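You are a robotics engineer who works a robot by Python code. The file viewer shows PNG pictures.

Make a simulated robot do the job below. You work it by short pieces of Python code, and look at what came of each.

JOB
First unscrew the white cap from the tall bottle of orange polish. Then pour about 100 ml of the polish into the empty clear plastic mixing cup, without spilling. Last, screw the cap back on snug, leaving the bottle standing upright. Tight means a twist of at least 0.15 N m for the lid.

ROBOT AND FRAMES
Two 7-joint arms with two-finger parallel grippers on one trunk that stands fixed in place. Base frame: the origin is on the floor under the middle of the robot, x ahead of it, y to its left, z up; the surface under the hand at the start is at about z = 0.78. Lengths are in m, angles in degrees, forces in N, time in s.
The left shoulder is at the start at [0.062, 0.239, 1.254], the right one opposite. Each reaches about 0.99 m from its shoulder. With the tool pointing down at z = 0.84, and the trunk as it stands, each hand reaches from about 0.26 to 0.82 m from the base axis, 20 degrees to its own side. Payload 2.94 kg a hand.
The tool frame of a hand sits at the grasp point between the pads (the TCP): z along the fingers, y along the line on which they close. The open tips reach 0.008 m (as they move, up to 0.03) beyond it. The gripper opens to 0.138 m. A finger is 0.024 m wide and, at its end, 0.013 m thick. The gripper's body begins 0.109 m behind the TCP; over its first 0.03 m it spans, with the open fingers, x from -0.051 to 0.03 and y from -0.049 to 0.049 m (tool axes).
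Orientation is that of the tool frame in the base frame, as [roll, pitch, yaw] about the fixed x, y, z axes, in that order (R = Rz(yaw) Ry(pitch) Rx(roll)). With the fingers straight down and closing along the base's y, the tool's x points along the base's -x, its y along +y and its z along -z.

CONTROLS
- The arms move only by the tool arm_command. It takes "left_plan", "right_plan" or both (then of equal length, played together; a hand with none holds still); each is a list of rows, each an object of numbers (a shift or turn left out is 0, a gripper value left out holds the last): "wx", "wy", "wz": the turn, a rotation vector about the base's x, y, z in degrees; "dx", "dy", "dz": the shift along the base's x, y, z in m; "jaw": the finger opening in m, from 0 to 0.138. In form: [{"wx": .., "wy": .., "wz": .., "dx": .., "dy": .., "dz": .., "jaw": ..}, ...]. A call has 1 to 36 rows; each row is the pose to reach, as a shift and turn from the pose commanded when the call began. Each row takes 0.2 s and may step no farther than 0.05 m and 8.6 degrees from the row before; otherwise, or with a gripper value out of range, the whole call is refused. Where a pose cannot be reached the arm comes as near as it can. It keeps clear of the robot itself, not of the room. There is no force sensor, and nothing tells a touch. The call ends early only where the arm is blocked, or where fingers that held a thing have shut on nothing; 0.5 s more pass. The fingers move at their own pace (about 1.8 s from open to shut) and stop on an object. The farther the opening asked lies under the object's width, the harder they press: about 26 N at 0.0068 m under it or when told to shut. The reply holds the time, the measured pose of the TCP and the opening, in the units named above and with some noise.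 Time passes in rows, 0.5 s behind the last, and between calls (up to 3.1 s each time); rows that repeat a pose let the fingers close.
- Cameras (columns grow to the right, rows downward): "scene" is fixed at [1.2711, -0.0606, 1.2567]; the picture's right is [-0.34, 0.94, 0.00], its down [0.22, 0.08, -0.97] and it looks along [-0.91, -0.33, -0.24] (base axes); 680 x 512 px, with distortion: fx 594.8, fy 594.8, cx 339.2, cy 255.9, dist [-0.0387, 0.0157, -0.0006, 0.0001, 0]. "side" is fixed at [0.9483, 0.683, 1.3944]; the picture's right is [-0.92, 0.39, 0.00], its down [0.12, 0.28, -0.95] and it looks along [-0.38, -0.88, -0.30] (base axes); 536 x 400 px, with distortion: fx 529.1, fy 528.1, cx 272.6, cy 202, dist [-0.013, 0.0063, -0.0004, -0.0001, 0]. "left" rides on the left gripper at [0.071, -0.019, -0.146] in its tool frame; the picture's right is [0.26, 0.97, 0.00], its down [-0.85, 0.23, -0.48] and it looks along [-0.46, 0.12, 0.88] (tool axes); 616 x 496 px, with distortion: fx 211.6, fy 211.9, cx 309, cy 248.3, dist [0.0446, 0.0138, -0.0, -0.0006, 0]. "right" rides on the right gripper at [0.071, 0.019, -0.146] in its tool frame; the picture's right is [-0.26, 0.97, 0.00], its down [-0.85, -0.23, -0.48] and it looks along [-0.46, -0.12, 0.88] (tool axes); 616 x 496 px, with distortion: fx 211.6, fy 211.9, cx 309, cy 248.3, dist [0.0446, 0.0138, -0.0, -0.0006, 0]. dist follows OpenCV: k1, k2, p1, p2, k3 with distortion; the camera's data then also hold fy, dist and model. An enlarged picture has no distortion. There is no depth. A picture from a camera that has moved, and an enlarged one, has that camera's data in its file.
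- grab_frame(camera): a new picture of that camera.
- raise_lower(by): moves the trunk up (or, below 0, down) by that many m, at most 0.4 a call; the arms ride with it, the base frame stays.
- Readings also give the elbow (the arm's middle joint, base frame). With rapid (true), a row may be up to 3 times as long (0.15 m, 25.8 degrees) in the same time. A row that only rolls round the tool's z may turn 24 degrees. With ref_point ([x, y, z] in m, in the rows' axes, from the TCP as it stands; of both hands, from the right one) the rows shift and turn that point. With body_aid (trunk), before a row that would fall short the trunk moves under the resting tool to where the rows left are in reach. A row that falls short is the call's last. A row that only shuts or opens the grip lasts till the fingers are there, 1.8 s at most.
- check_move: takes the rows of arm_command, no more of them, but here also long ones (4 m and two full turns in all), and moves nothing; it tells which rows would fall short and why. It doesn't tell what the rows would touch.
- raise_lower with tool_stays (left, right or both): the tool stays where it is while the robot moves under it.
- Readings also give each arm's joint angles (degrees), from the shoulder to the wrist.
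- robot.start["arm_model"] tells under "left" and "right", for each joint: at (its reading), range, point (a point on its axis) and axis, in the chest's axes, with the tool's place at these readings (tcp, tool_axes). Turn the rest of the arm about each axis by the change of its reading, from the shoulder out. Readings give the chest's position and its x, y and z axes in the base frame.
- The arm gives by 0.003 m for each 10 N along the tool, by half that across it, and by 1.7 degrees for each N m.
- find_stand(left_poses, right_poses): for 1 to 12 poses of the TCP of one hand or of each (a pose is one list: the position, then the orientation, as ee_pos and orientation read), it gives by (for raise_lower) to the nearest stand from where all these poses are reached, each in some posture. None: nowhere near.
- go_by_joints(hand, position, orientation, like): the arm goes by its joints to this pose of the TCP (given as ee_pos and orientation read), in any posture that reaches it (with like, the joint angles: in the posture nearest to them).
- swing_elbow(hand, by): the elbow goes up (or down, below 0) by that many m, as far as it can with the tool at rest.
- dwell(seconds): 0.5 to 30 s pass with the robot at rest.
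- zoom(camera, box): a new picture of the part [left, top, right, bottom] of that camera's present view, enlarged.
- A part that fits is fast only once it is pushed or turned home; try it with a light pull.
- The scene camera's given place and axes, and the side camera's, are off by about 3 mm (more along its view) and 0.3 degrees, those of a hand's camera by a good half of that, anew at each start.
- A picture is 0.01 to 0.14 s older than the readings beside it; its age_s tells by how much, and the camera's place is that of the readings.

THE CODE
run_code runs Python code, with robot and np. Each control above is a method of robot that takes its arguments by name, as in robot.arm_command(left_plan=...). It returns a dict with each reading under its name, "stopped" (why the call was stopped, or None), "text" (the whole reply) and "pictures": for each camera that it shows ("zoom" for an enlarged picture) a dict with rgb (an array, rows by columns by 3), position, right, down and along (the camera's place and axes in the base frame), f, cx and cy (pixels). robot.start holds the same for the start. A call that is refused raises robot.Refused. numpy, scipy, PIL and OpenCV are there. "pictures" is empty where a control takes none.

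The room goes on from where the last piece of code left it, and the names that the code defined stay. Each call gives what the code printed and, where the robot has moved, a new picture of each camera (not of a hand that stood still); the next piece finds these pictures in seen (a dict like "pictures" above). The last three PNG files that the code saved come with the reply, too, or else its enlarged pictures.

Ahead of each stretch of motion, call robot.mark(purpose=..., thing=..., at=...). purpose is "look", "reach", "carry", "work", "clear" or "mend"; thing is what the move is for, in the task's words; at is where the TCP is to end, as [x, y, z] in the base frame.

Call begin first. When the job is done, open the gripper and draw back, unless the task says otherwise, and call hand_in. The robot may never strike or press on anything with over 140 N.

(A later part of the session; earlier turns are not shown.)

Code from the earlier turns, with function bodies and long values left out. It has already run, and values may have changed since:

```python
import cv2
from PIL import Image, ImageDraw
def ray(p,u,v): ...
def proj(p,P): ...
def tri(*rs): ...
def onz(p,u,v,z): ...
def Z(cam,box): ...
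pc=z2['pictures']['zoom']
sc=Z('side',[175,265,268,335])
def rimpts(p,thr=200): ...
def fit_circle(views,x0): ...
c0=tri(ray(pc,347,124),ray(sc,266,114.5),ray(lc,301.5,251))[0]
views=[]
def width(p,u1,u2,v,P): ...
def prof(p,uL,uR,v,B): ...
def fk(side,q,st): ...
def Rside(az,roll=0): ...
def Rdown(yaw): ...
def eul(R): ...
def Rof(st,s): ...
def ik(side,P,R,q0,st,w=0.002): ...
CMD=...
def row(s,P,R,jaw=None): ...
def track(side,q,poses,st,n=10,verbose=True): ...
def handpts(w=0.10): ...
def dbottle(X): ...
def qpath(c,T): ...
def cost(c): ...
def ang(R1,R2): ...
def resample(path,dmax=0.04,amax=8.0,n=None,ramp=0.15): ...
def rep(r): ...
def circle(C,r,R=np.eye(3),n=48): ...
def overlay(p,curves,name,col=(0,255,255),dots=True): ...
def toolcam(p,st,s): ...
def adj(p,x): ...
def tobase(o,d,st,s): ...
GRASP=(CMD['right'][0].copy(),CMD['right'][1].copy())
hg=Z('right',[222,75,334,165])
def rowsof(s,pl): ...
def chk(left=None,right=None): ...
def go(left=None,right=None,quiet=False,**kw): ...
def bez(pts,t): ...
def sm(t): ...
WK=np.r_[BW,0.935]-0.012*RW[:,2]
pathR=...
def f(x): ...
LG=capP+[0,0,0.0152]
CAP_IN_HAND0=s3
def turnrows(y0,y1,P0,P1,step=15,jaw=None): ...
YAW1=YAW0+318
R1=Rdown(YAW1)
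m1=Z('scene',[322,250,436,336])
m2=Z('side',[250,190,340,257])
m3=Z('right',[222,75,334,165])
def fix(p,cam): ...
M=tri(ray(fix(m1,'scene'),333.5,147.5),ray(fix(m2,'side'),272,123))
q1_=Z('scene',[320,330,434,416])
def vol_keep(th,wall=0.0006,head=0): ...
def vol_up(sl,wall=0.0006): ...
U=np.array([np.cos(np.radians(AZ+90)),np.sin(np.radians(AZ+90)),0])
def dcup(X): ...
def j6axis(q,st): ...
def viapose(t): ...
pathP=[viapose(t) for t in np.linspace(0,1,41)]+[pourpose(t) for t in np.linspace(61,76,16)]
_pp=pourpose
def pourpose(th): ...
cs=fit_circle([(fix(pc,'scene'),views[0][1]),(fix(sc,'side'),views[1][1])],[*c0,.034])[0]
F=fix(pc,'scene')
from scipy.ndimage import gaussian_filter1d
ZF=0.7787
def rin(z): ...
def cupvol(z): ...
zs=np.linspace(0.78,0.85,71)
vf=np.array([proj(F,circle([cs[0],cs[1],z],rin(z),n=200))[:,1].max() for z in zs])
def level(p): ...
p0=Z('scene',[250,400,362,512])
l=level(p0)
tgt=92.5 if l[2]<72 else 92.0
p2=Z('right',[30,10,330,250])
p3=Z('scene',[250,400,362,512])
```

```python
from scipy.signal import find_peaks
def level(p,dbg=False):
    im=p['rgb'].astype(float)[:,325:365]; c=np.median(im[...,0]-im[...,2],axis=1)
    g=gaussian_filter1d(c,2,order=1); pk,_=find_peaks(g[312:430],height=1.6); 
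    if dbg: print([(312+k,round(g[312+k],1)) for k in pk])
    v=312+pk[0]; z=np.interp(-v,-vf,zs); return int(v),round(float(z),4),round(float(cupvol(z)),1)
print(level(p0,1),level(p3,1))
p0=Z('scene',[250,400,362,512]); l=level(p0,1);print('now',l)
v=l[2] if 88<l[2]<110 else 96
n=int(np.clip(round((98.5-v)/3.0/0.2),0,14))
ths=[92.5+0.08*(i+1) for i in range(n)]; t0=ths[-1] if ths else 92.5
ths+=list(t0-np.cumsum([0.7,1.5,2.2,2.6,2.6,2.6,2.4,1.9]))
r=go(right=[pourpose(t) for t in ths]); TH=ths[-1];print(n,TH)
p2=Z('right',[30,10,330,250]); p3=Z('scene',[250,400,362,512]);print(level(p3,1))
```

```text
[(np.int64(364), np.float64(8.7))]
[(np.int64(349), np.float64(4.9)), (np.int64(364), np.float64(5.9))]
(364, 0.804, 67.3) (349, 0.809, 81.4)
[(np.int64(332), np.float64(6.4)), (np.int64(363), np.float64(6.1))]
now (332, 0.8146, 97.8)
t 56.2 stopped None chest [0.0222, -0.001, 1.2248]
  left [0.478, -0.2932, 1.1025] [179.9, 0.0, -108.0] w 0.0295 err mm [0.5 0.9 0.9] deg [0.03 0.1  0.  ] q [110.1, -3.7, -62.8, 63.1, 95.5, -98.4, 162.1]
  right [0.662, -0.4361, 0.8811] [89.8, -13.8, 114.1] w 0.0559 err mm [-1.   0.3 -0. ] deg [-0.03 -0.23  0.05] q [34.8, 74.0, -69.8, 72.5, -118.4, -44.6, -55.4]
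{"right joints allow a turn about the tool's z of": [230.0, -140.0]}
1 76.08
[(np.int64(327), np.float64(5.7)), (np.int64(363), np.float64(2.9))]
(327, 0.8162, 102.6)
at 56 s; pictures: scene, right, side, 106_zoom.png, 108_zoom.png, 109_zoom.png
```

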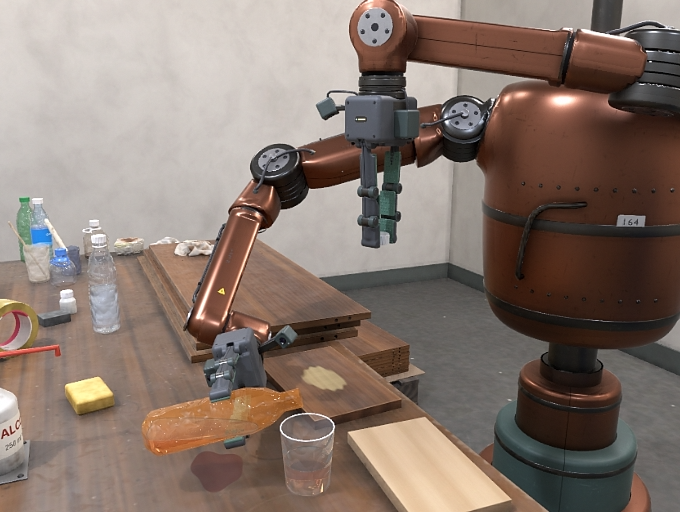

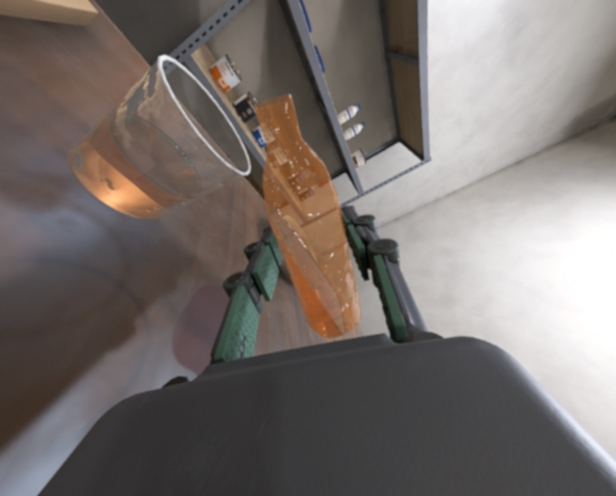

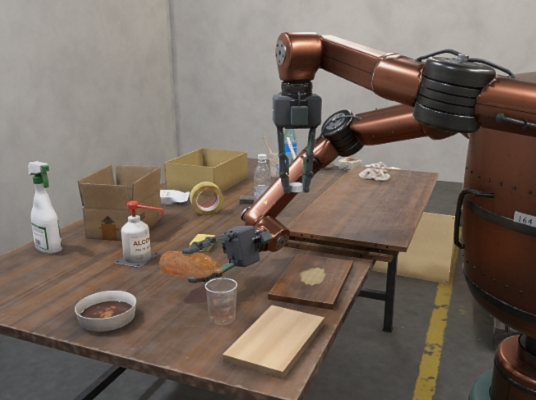

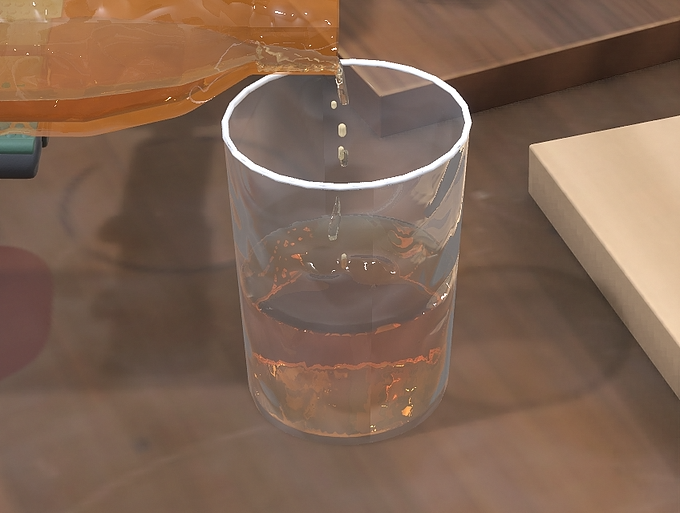

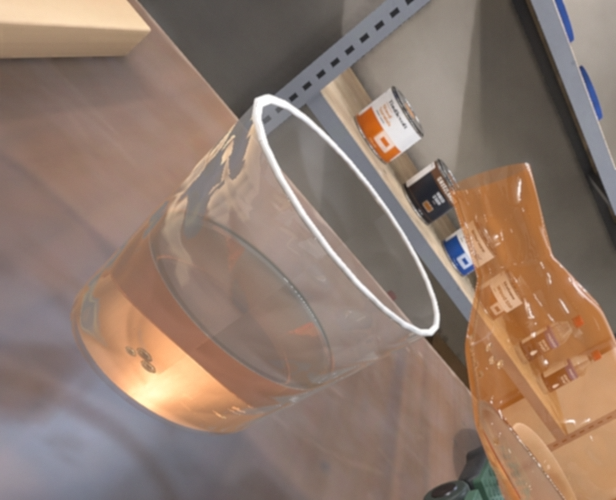

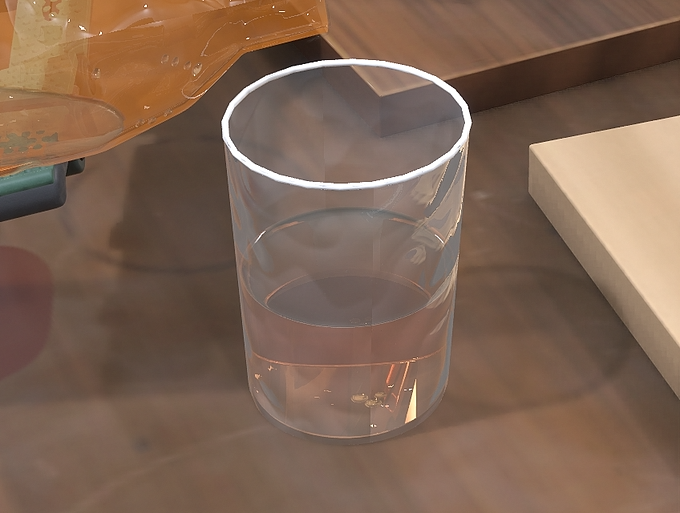

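```python
back=resample([tuple(CMD['right'])]+pathP[::-1][1:],dmax=0.030,amax=6.5,ramp=0.28)
print(len(back),chk(right=back))
robot.mark(purpose='carry',thing='bottle of orange polish, upright under its white cap',at=WK.tolist())
r=go(right=back)
```

```text
20 every row is in reach
t 60.9 stopped None chest [0.022, -0.0008, 1.2245]
  left [0.478, -0.2932, 1.1026] [179.9, 0.0, -108.0] w 0.0295 err mm [0.5 0.9 1. ] deg [0.03 0.1  0.  ] q [110.1, -3.7, -62.8, 63.1, 95.5, -98.4, 162.1]
  right [0.4619, -0.299, 0.9372] [45.9, -89.8, 158.1] w 0.0559 err mm [-2.1  0.9  2.2] deg [-0.07 -0.19 -0.  ] q [21.9, 87.2, -77.9, 117.4, -92.4, -56.0, -24.3]
{"right joints allow a turn about the tool's z of": [190.0, -140.0]}
at 61 s; pictures: scene, right, side
```

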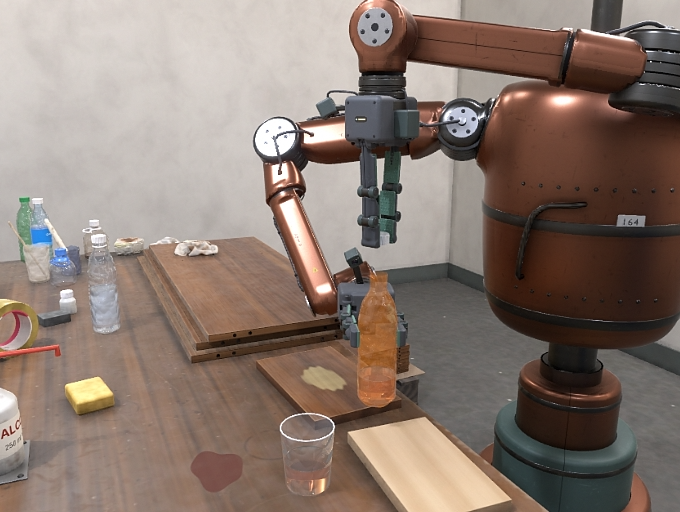

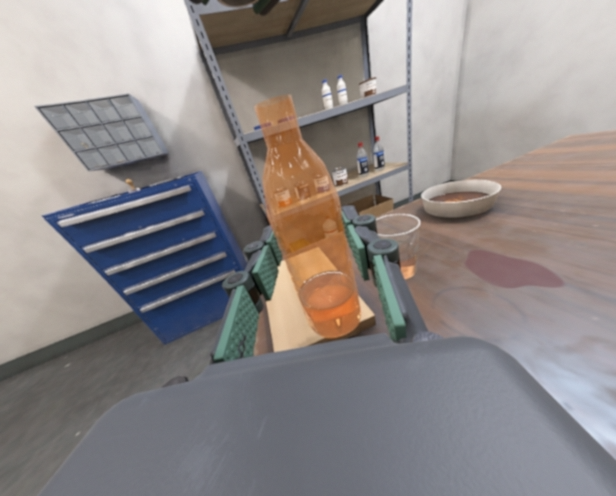

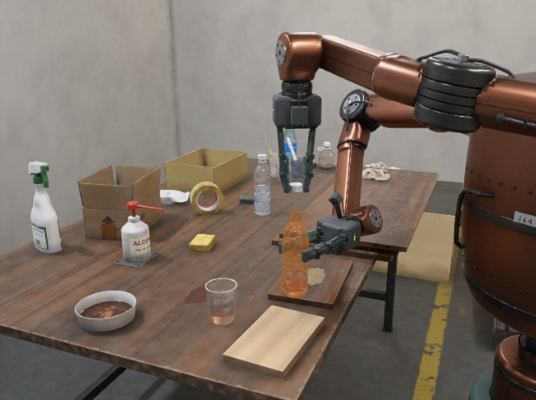

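```python
n1=Z('scene',[322,250,436,336]); n2=Z('side',[250,190,340,257]); n3=Z('right',[222,75,334,165]); n4=Z('scene',[320,330,434,416])
Image.fromarray(np.hstack([m1['rgb'][80:400,200:470],n1['rgb'][80:400,200:470],m2['rgb'][0:320,180:370],n2['rgb'][0:320,180:370]])).save('a.png')
Image.fromarray(np.hstack([m3['rgb'][:,100:560],n3['rgb'][:,100:560]])).save('b.png')
Image.fromarray(n4['rgb']).save('c.png')
```

```text
at 61 s; pictures: a.png, b.png, c.png
```

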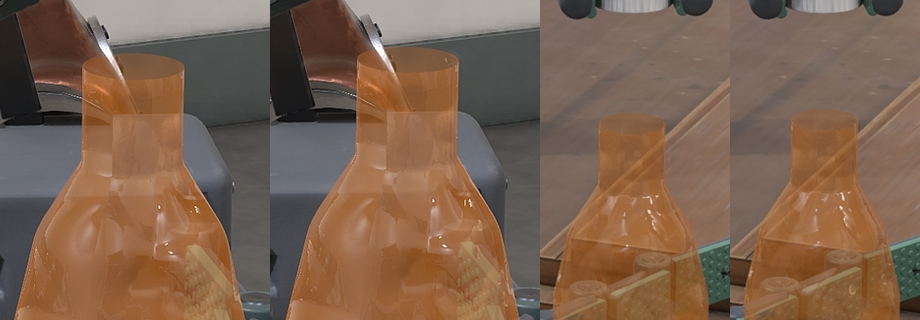

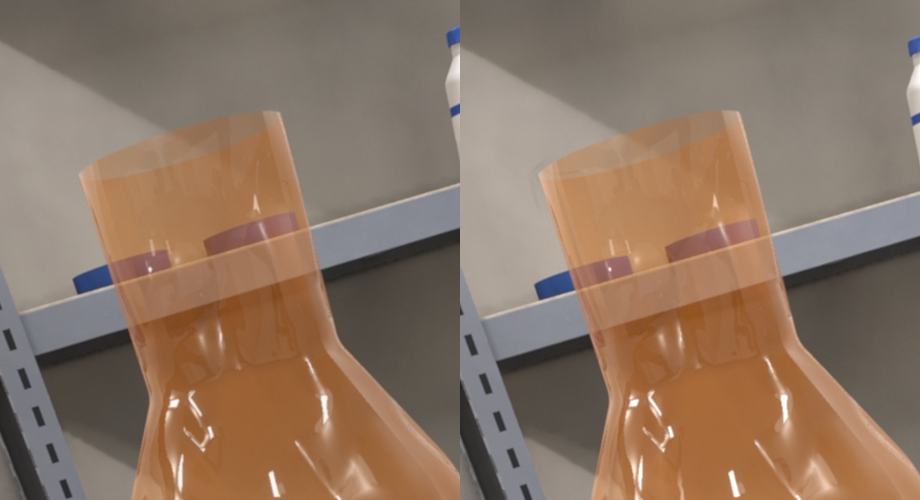

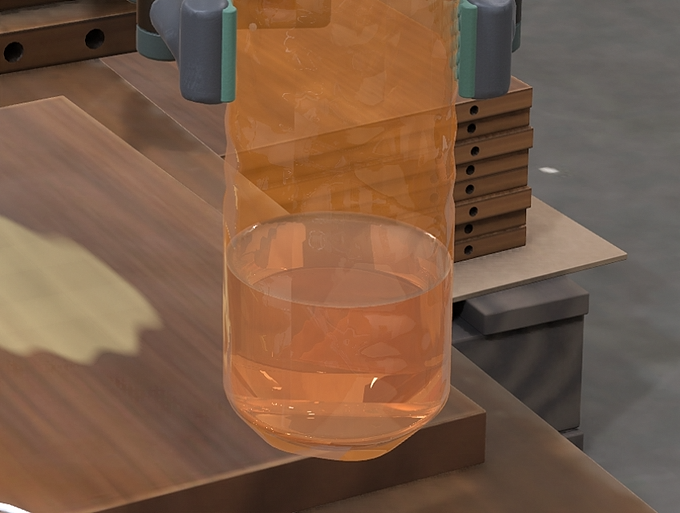

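```python
M2=tri(ray(fix(n1,'scene'),338,142),ray(fix(n2,'side'),274.5,119.5))[0]; dM=M2-M[0];print('dM',dM)
za,ra=prof(fix(q1_,'scene'),227,451,115,M[0][:2]); zb,rb_=prof(fix(n4,'scene'),228,451,260,M2[:2]); dh=za-zb+dM[2]
print('drop',dh,ra,rb_,'ml',np.pi*((ra+rb_)/2)**2*dh*1e6)
LG2=LG+dM
robot.mark(purpose='carry',thing='white cap, onto the bottle',at=(LG2+[0,0,0.002]).tolist())
r=go(left=[(LG2+[0,0,z],R1) for z in(0.048,0.036,0.023,0.016,0.014)])
n1=Z('scene',[322,235,436,321]); n2=Z('side',[250,175,340,242]); n3=Z('right',[215,50,327,140])
```

```text
dM [-0.0005  0.0009  0.0014]
drop 0.04081941292193936 0.028009180371604343 0.02818315721365563 ml 101.2303721937138
t 62.4 stopped None chest [0.0218, -0.0009, 1.2249]
  left [0.4774, -0.2917, 1.0625] [179.9, -0.1, -108.0] w 0.0295 err mm [0.4 1.5 0.4] deg [-0.06  0.13 -0.  ] q [106.8, -3.8, -66.2, 65.7, 94.1, -95.1, 163.1]
  right [0.4618, -0.2987, 0.9375] [48.2, -89.7, 155.7] w 0.0559 err mm [-2.2  1.2  2.5] deg [-0.12 -0.27 -0.1 ] q [21.9, 87.2, -77.9, 117.4, -92.4, -56.0, -24.3]
{"left joints allow a turn about the tool's z of": [330.0, -10.0]}
at 62 s; pictures: scene, left, side, 119_zoom.png, 120_zoom.png, 121_zoom.png
```

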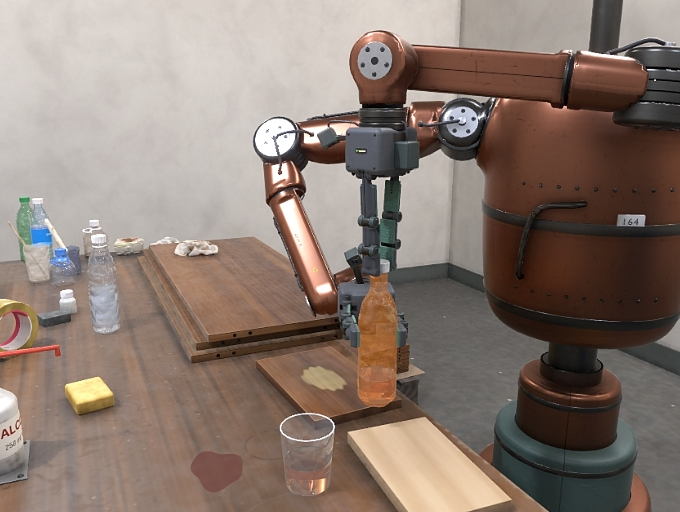

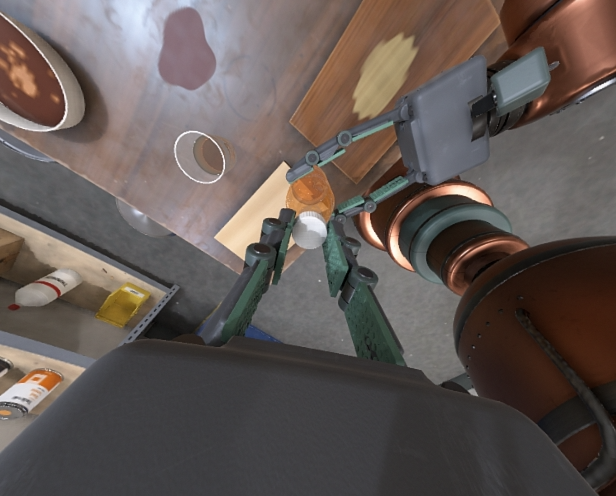

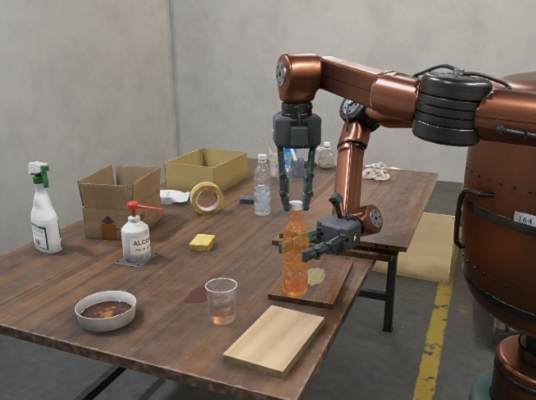

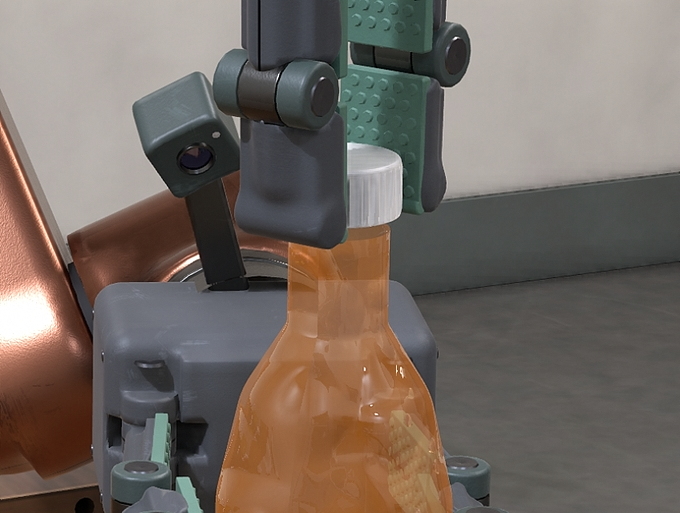

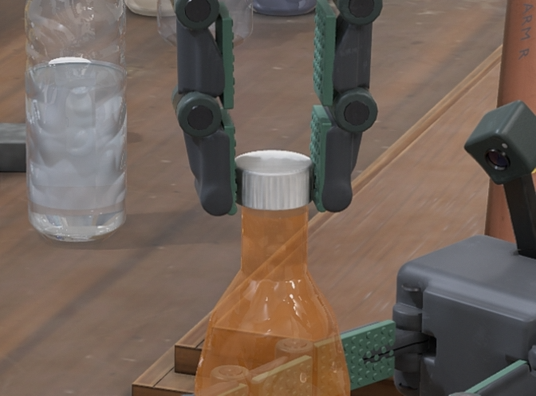

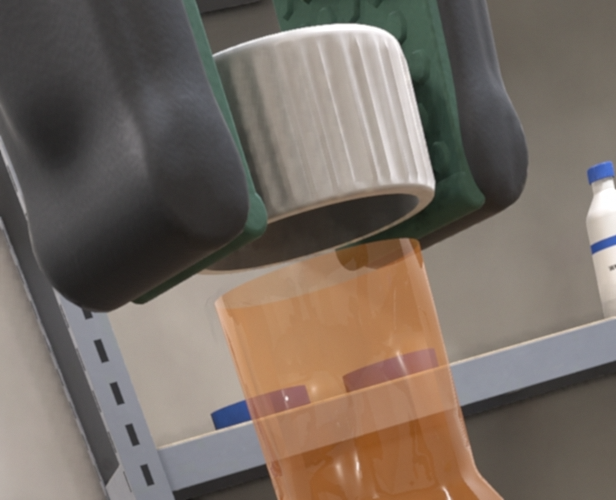

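```python
LG2=LG2+[-0.0002,-0.0002,0]
REF_L=Z('left',[255,195,365,285])
robot.mark(purpose='work',thing='screw the white cap back on',at=LG2.tolist())
YAW=YAW1-255
r=go(left=[(LG2+[0,0,z],R1) for z in(0.010,0.006,0.003,0.0015)]+turnrows(YAW1,YAW,LG2+[0,0,0.0015],LG2+[0,0,0.0]))
n1=Z('scene',[322,235,436,321]); n3=Z('right',[222,75,334,165]); n2=Z('left',[255,195,365,285])
```

```text
t 67.6 stopped None chest [0.0221, -0.0006, 1.2243]
  left [0.4758, -0.2936, 1.0494] [-179.7, -0.1, -2.7] w 0.0295 err mm [-1.  -0.2  1.3] deg [ 0.29 -0.11  0.3 ] q [104.1, -4.8, -64.9, 66.3, 90.5, -96.2, -91.0]
  right [0.4633, -0.2985, 0.9375] [151.4, -89.7, 52.3] w 0.0559 err mm [-0.7  1.4  2.5] deg [-0.24  0.18 -0.3 ] q [21.9, 87.4, -77.8, 117.9, -91.7, -55.8, -24.8]
{"left joints allow a turn about the tool's z of": [80.0, -260.0]}
at 68 s; pictures: scene, right, left, side, 125_zoom.png, 126_zoom.png, 127_zoom.png
```

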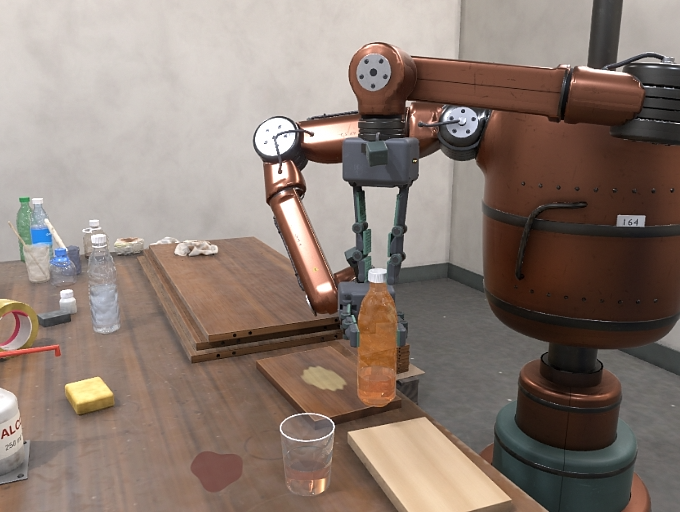

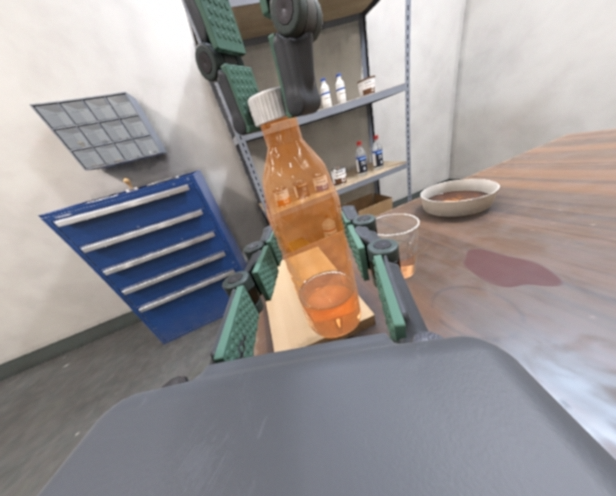

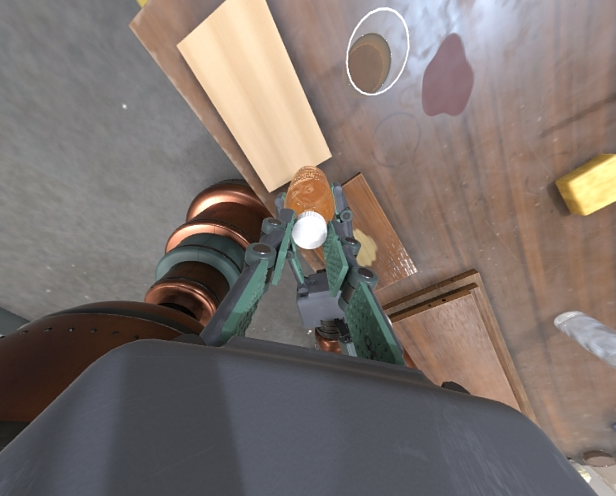

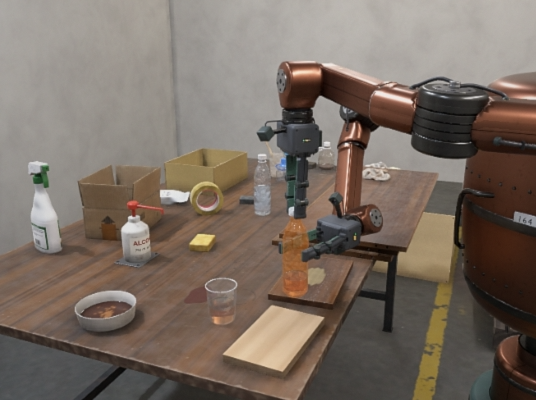

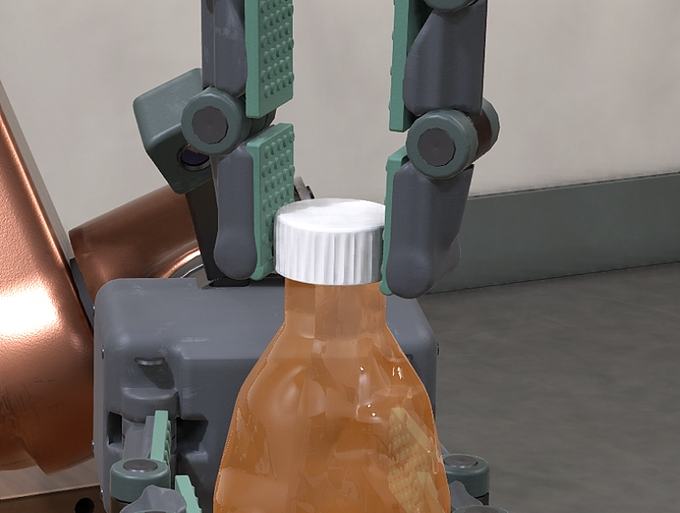

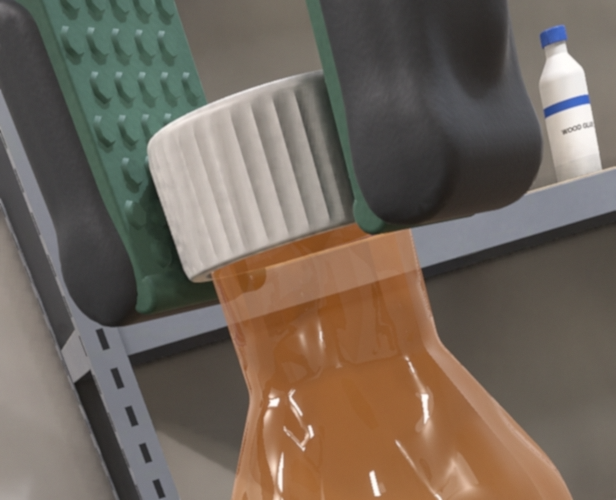

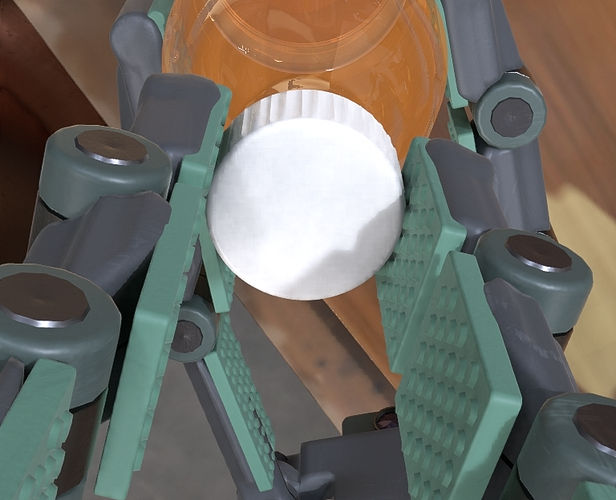

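```python
A_l=Z('left',[255,195,365,285]); A_r=Z('right',[230,130,390,345]); A_s=Z('scene',[322,262,436,348])
print('yaw by cam',np.degrees(np.arctan2(n2['right'][1],n2['right'][0])),np.degrees(np.arctan2(A_l['right'][1],A_l['right'][0])))
P=CMD['left'][0].copy()
r=go(left=[(P+[0,0,-0.00005*i],Rdown(YAW-d)) for i,d in enumerate((3,7,11,14))]); YAW-=14
B_l=Z('left',[255,195,365,285]); B_r=Z('right',[230,130,390,345]); B_s=Z('scene',[322,262,436,348]); n3=Z('right',[222,75,334,165])
def capcrop(p):
    im=p['rgb'][80:310,190:420].astype(float).mean(2); im=im-cv2.GaussianBlur(im,(0,0),6)
    return cv2.resize(np.clip(128+im*9,0,255).astype(np.uint8),None,fx=1.6,fy=1.6,interpolation=cv2.INTER_CUBIC)
Image.fromarray(np.hstack([capcrop(p) for p in(CAP_IN_HAND0,REF_L,A_l,B_l)])).save('a.png')
Image.fromarray(np.hstack([A_s['rgb'][:,150:520],B_s['rgb'][:,150:520]])).save('b.png')
Image.fromarray(n3['rgb']).save('c.png')
```

```text
yaw by cam -77.47864992746557 -77.47864992746557
t 68.8 stopped None chest [0.0221, -0.0008, 1.2243]
  left [0.4757, -0.2938, 1.0491] [-179.8, 0.0, -16.3] w 0.0295 err mm [-1.1 -0.4  1.2] deg [ 0.19 -0.06  0.7 ] q [104.0, -5.1, -64.6, 66.1, 90.2, -96.5, -104.7]
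  right [0.4631, -0.2986, 0.9374] [178.0, -89.9, 25.5] w 0.0559 err mm [-0.9  1.3  2.4] deg [-0.04  0.09 -0.5 ] q [21.8, 87.4, -77.8, 118.0, -91.5, -55.9, -25.0]
{"left joints allow a turn about the tool's z of": [60.0, -280.0]}
at 69 s; pictures: scene, right, left, side, a.png, b.png, c.png
```

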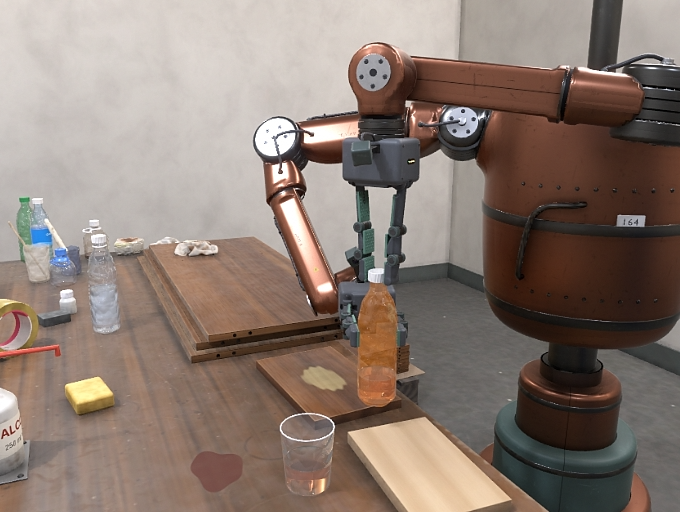

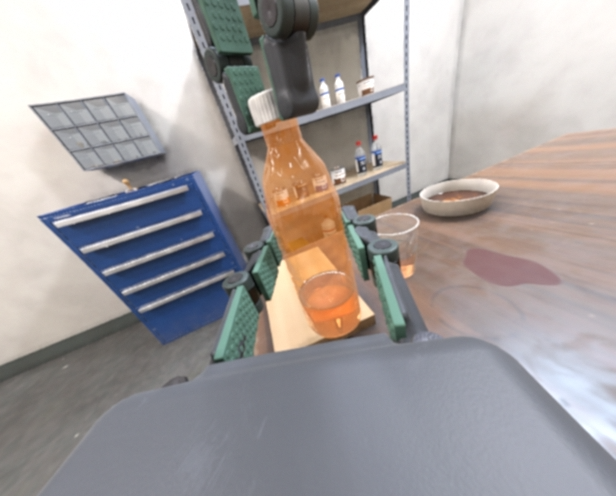

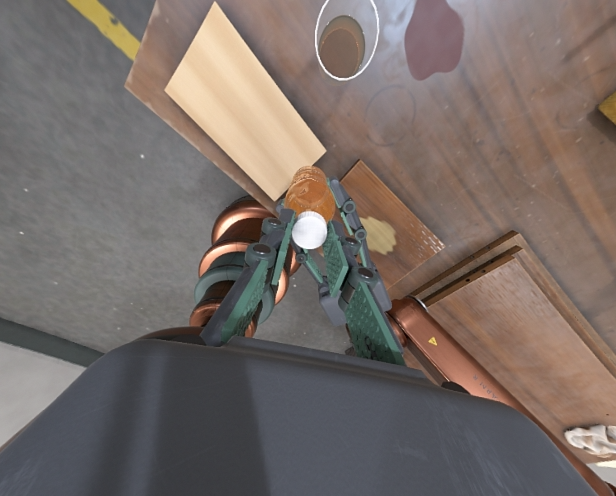

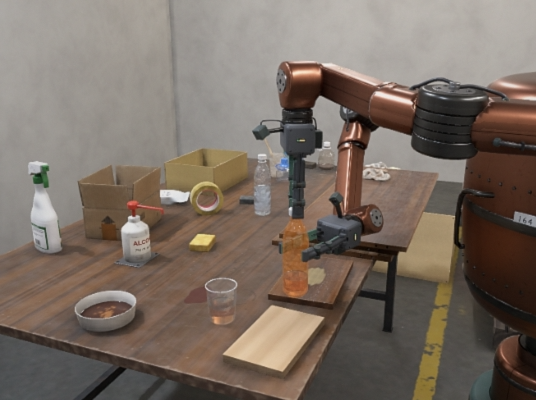

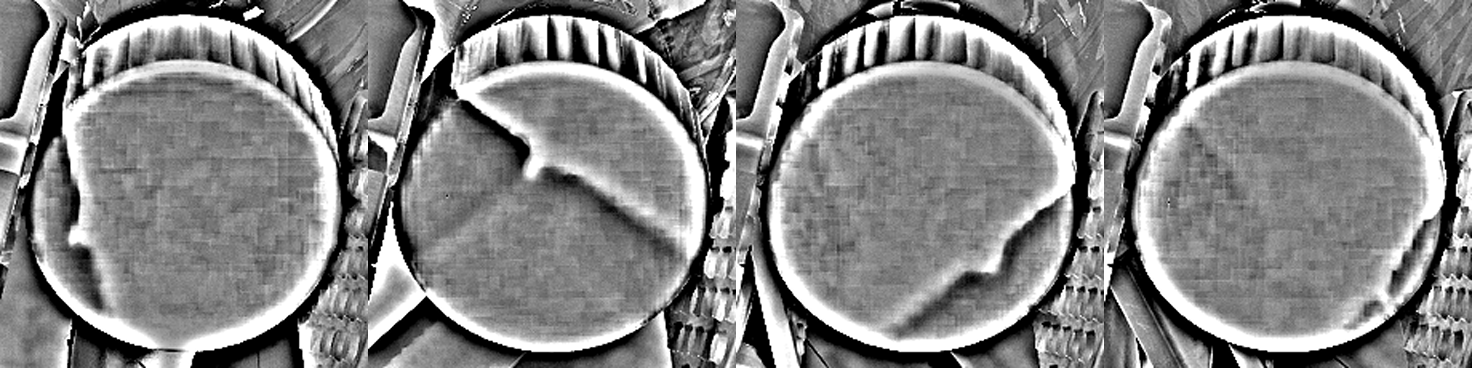

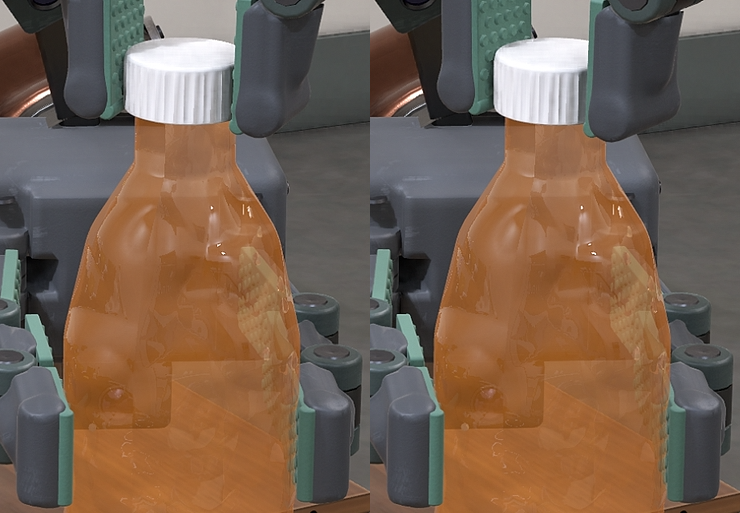

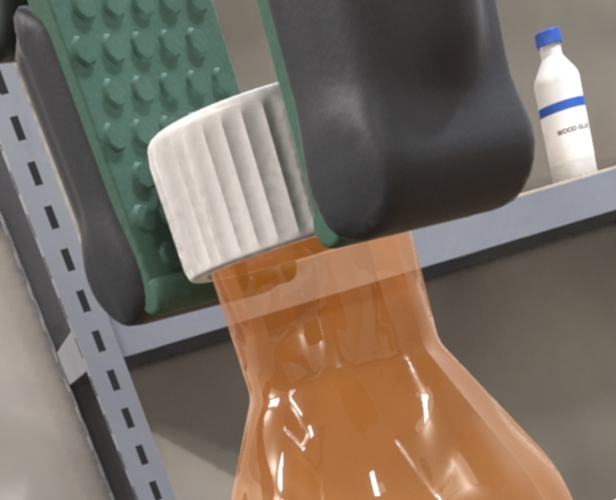

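```python
P=CMD['left'][0].copy(); RL=CMD['left'][1]
robot.mark(purpose='work',thing='check the white cap with a light pull',at=(P+[0,0,0.003]).tolist())
r=go(left=[(P+[0,0,0.0015],RL),(P+[0,0,0.003],RL)])
n5=Z('right',[222,75,334,165])
Image.fromarray(np.hstack([hg['rgb'][:,100:500],n3['rgb'][:,100:500],n5['rgb'][:,100:500]])).save('a.png')
```

```text
t 69.5 stopped None chest [0.022, -0.0008, 1.2243]
  left [0.476, -0.2932, 1.0499] [-179.7, 0.1, -16.4] w 0.0295 err mm [-0.8  0.2 -1. ] deg [0.32 0.01 0.6 ] q [104.1, -5.0, -64.5, 66.1, 90.2, -96.6, -104.7]
  right [0.4633, -0.2983, 0.9389] [159.0, -89.9, 44.5] w 0.0559 err mm [-0.7  1.6  3.9] deg [-0.07  0.07 -0.5 ] q [21.8, 87.4, -77.8, 118.1, -91.5, -56.0, -25.0]
{"left joints allow a turn about the tool's z of": [60.0, -280.0]}
at 69 s; pictures: scene, right, side, a.png
```

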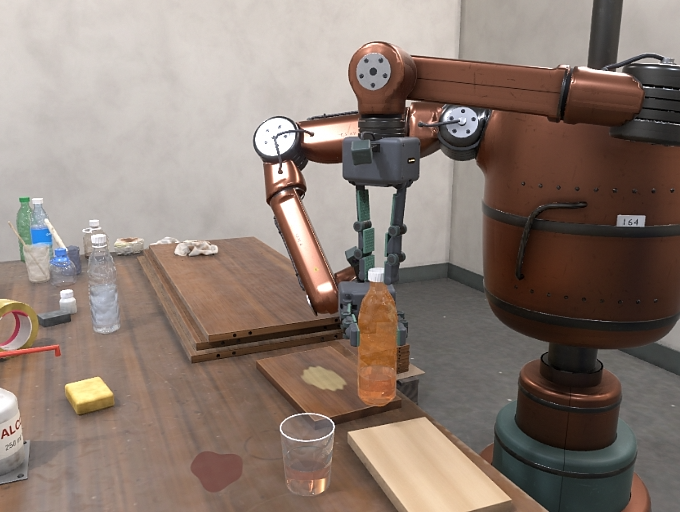

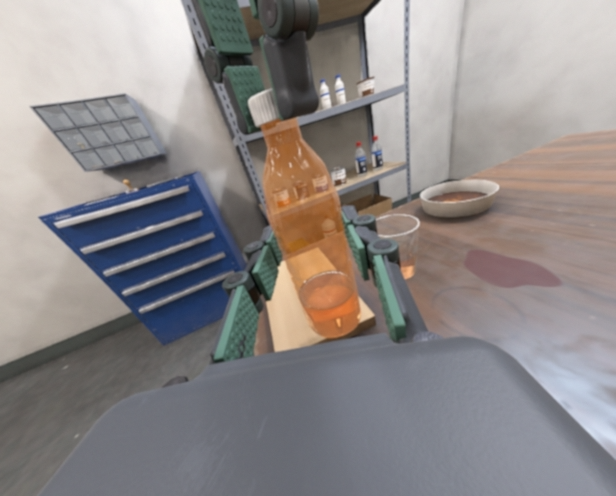

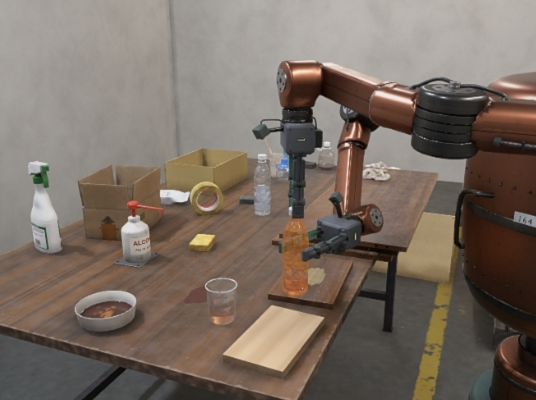

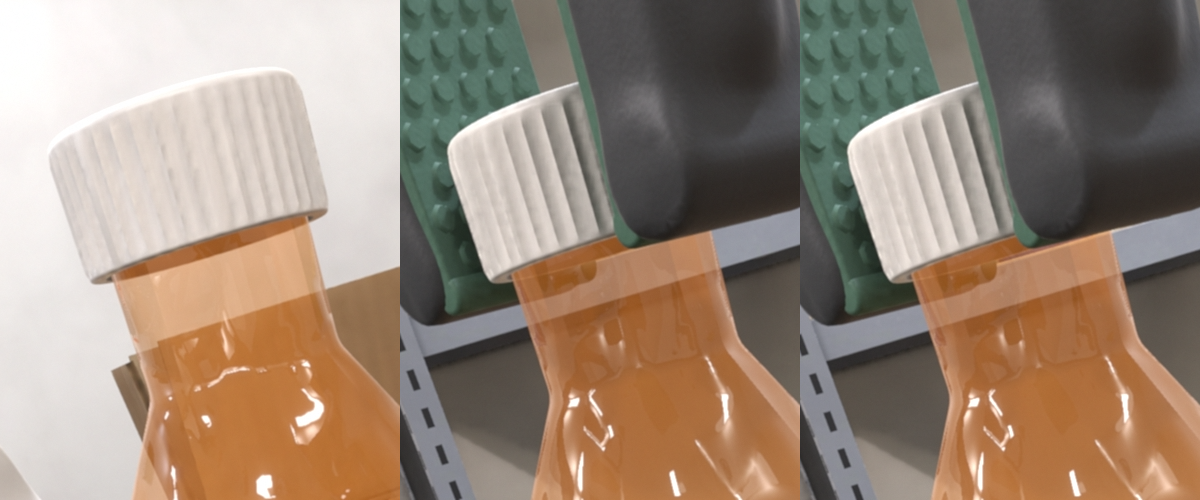

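```python
P=CMD['left'][0].copy(); RL=CMD['left'][1]; LE=P+[0.01,0.12,0.14]
robot.mark(purpose='clear',thing='white cap',at=LE.tolist())
pl=resample([(bez([P,P+[0,0,0.06],P+[0,0,0.12],LE],t),RL) for t in np.linspace(0,1,30)],dmax=0.04,ramp=0.25)
r=go(left=[(P,RL,0.05)]+[(p[0],p[1],0.10) for p in pl])
pb_=[(p+np.array([0,0,0.0]),R) for p,R in pathR[::-1]]
pr=resample(pb_,n=25,ramp=0.3)
print(chk(right=pr),[p[0].round(4) for p in pr[-5:]])
robot.mark(purpose='carry',thing='capped bottle of orange polish, upright at its old place',at=GRASP[0].tolist())
r=go(right=pr)
a=Z('scene',[120,262,240,402]); b=Z('side',[205,175,295,265]); n6=Z('right',[222,75,334,165])
```

```text
t 72.5 stopped None chest [0.0221, -0.0008, 1.2246]
  left [0.4865, -0.1741, 1.1923] [-179.9, 0.0, -16.8] w 0.0995 err mm [-0.3 -0.7  1.4] deg [ 0.1  -0.03  0.2 ] q [112.1, 17.3, -61.6, 83.9, 106.8, -101.9, -103.0]
  right [0.4621, -0.2997, 0.9376] [-132.7, -89.6, -23.3] w 0.0559 err mm [-1.9  0.2  2.6] deg [0.16 0.37 0.  ] q [21.9, 87.4, -77.9, 117.6, -92.2, -55.7, -24.0]
{"left joints allow a turn about the tool's z of": [70.0, -300.0]}
every row is in reach [array([ 0.4357, -0.6501,  0.9179]), array([ 0.4339, -0.6564,  0.9062]), array([ 0.4332, -0.6585,  0.8961]), array([ 0.433 , -0.6591,  0.889 ]), array([ 0.433 , -0.6591,  0.885 ])]
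t 78.1 stopped None chest [0.0221, -0.0007, 1.2243]
  left [0.4864, -0.1741, 1.1922] [-179.8, 0.0, -16.8] w 0.0995 err mm [-0.4 -0.7  1.3] deg [ 0.19 -0.06  0.2 ] q [112.1, 17.2, -61.6, 83.8, 106.8, -102.0, -103.0]
  right [0.4322, -0.6576, 0.8859] [169.3, -89.9, -37.3] w 0.0559 err mm [-0.8  1.5  0.9] deg [0.06 0.08 0.  ] q [11.9, 83.3, -73.7, 106.4, -36.2, -93.3, -33.1]
{"right joints allow a turn about the tool's z of": [260.0, -150.0]}
at 78 s; pictures: scene, right, left, side, 144_zoom.png, 145_zoom.png, 146_zoom.png
```

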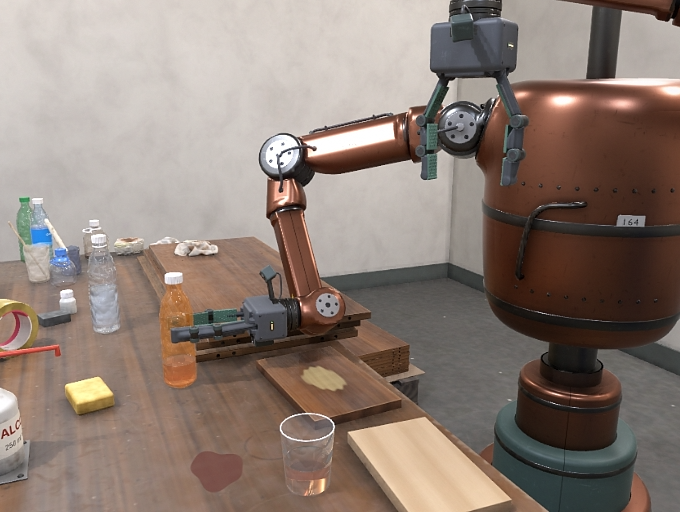

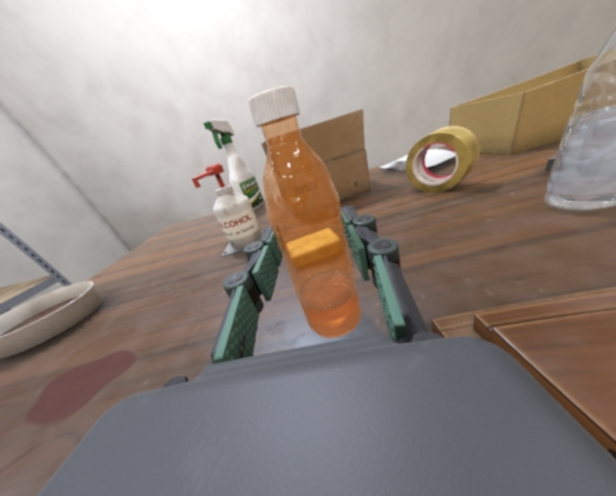

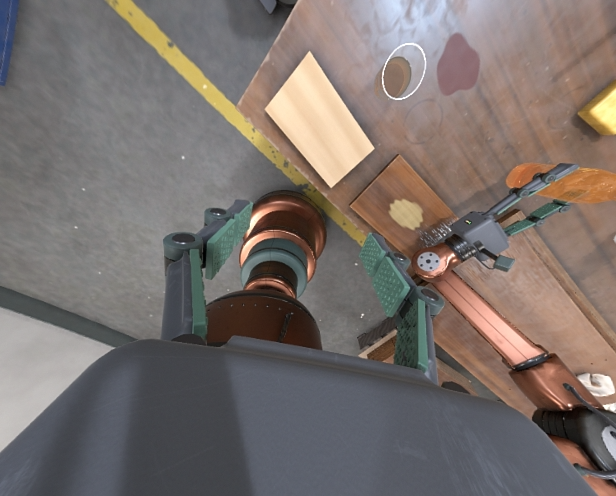

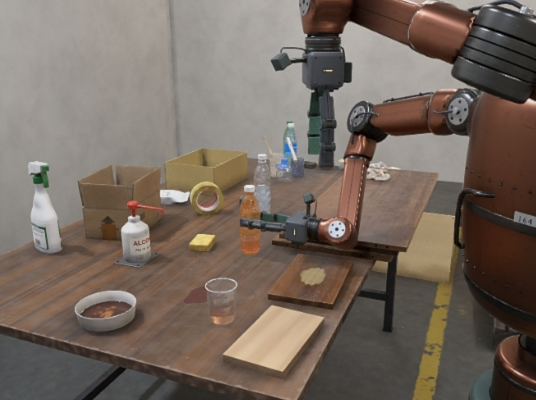

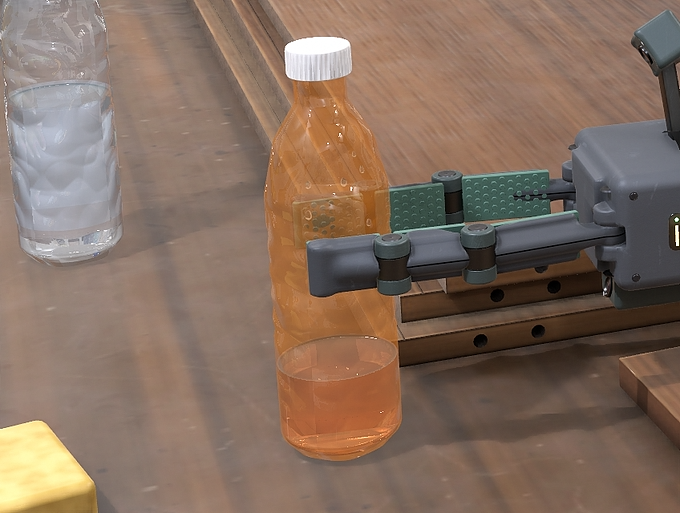

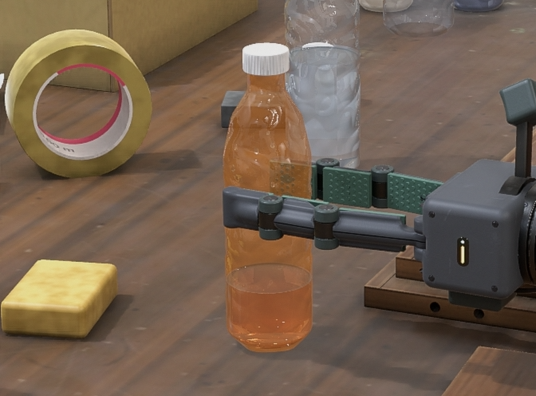

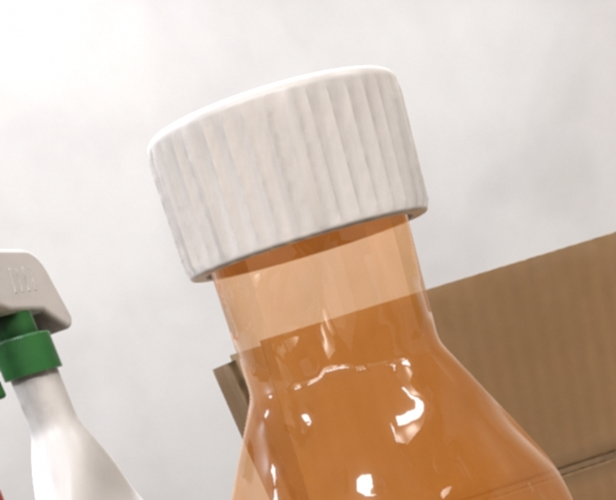

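```python
import os
print(sorted(os.listdir('.'))[-40:])
A255=np.array(Image.open('126_zoom.png').convert('RGB')) if os.path.exists('126_zoom.png') else None
ims=[('orig',hg['rgb']),('255',A255),('269',n3['rgb']),('pull',n5['rgb']),('now',n6['rgb'])]
def edge(im,u,v0,v1):
    c=im[v0:v1,u-3:u+4].astype(float); c=((c[...,0]-c[...,2])/(c.sum(2)+1)).mean(1); g=gaussian_filter1d(c,1.5,order=1); k=np.argmax(g); w=np.maximum(g[max(k-3,0):k+4],0); return v0+(np.arange(max(k-3,0),max(k-3,0)+len(w))*w).sum()/w.sum()
for nm,im in ims:
    if im is not None: print(nm,[round(edge(im,u,225,290),2) for u in(225,240,255,270,285,300)])
def enh(im):
    g=im[60:300,130:440].astype(float).mean(2); g=g-cv2.GaussianBlur(g,(0,0),8); return cv2.resize(np.clip(128+g*10,0,255).astype(np.uint8),None,fx=1.5,fy=1.5)
L=[enh(im) for nm,im in ims if im is not None and nm!='pull']
Image.fromarray(np.vstack([np.hstack(L[:2]),np.hstack(L[-2:])])).save('a.png')
Image.fromarray(np.vstack([np.hstack([cv2.resize(im[230:430,170:470],None,fx=2,fy=2,interpolation=cv2.INTER_CUBIC) for im in pair]) for pair in((hg['rgb'],n3['rgb']),(n6['rgb'],n5['rgb']))])).save('b.png')
```

```text
['.link', '.mark', '.new', '.shown', 'a.png', 'b.png', 'c.png', 'now.json', 'pics', 'printed.txt']
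orig [np.float64(268.82), np.float64(262.99), np.float64(256.87), np.float64(251.89), np.float64(246.93), np.float64(242.77)]
269 [np.float64(266.96), np.float64(261.7), np.float64(255.8), np.float64(250.7), np.float64(245.86), np.float64(240.99)]
pull [np.float64(266.81), np.float64(261.1), np.float64(255.77), np.float64(250.02), np.float64(245.73), np.float64(240.85)]
now [np.float64(266.12), np.float64(260.87), np.float64(254.86), np.float64(249.78), np.float64(244.8), np.float64(240.18)]
at 78 s; pictures: a.png, b.png
```

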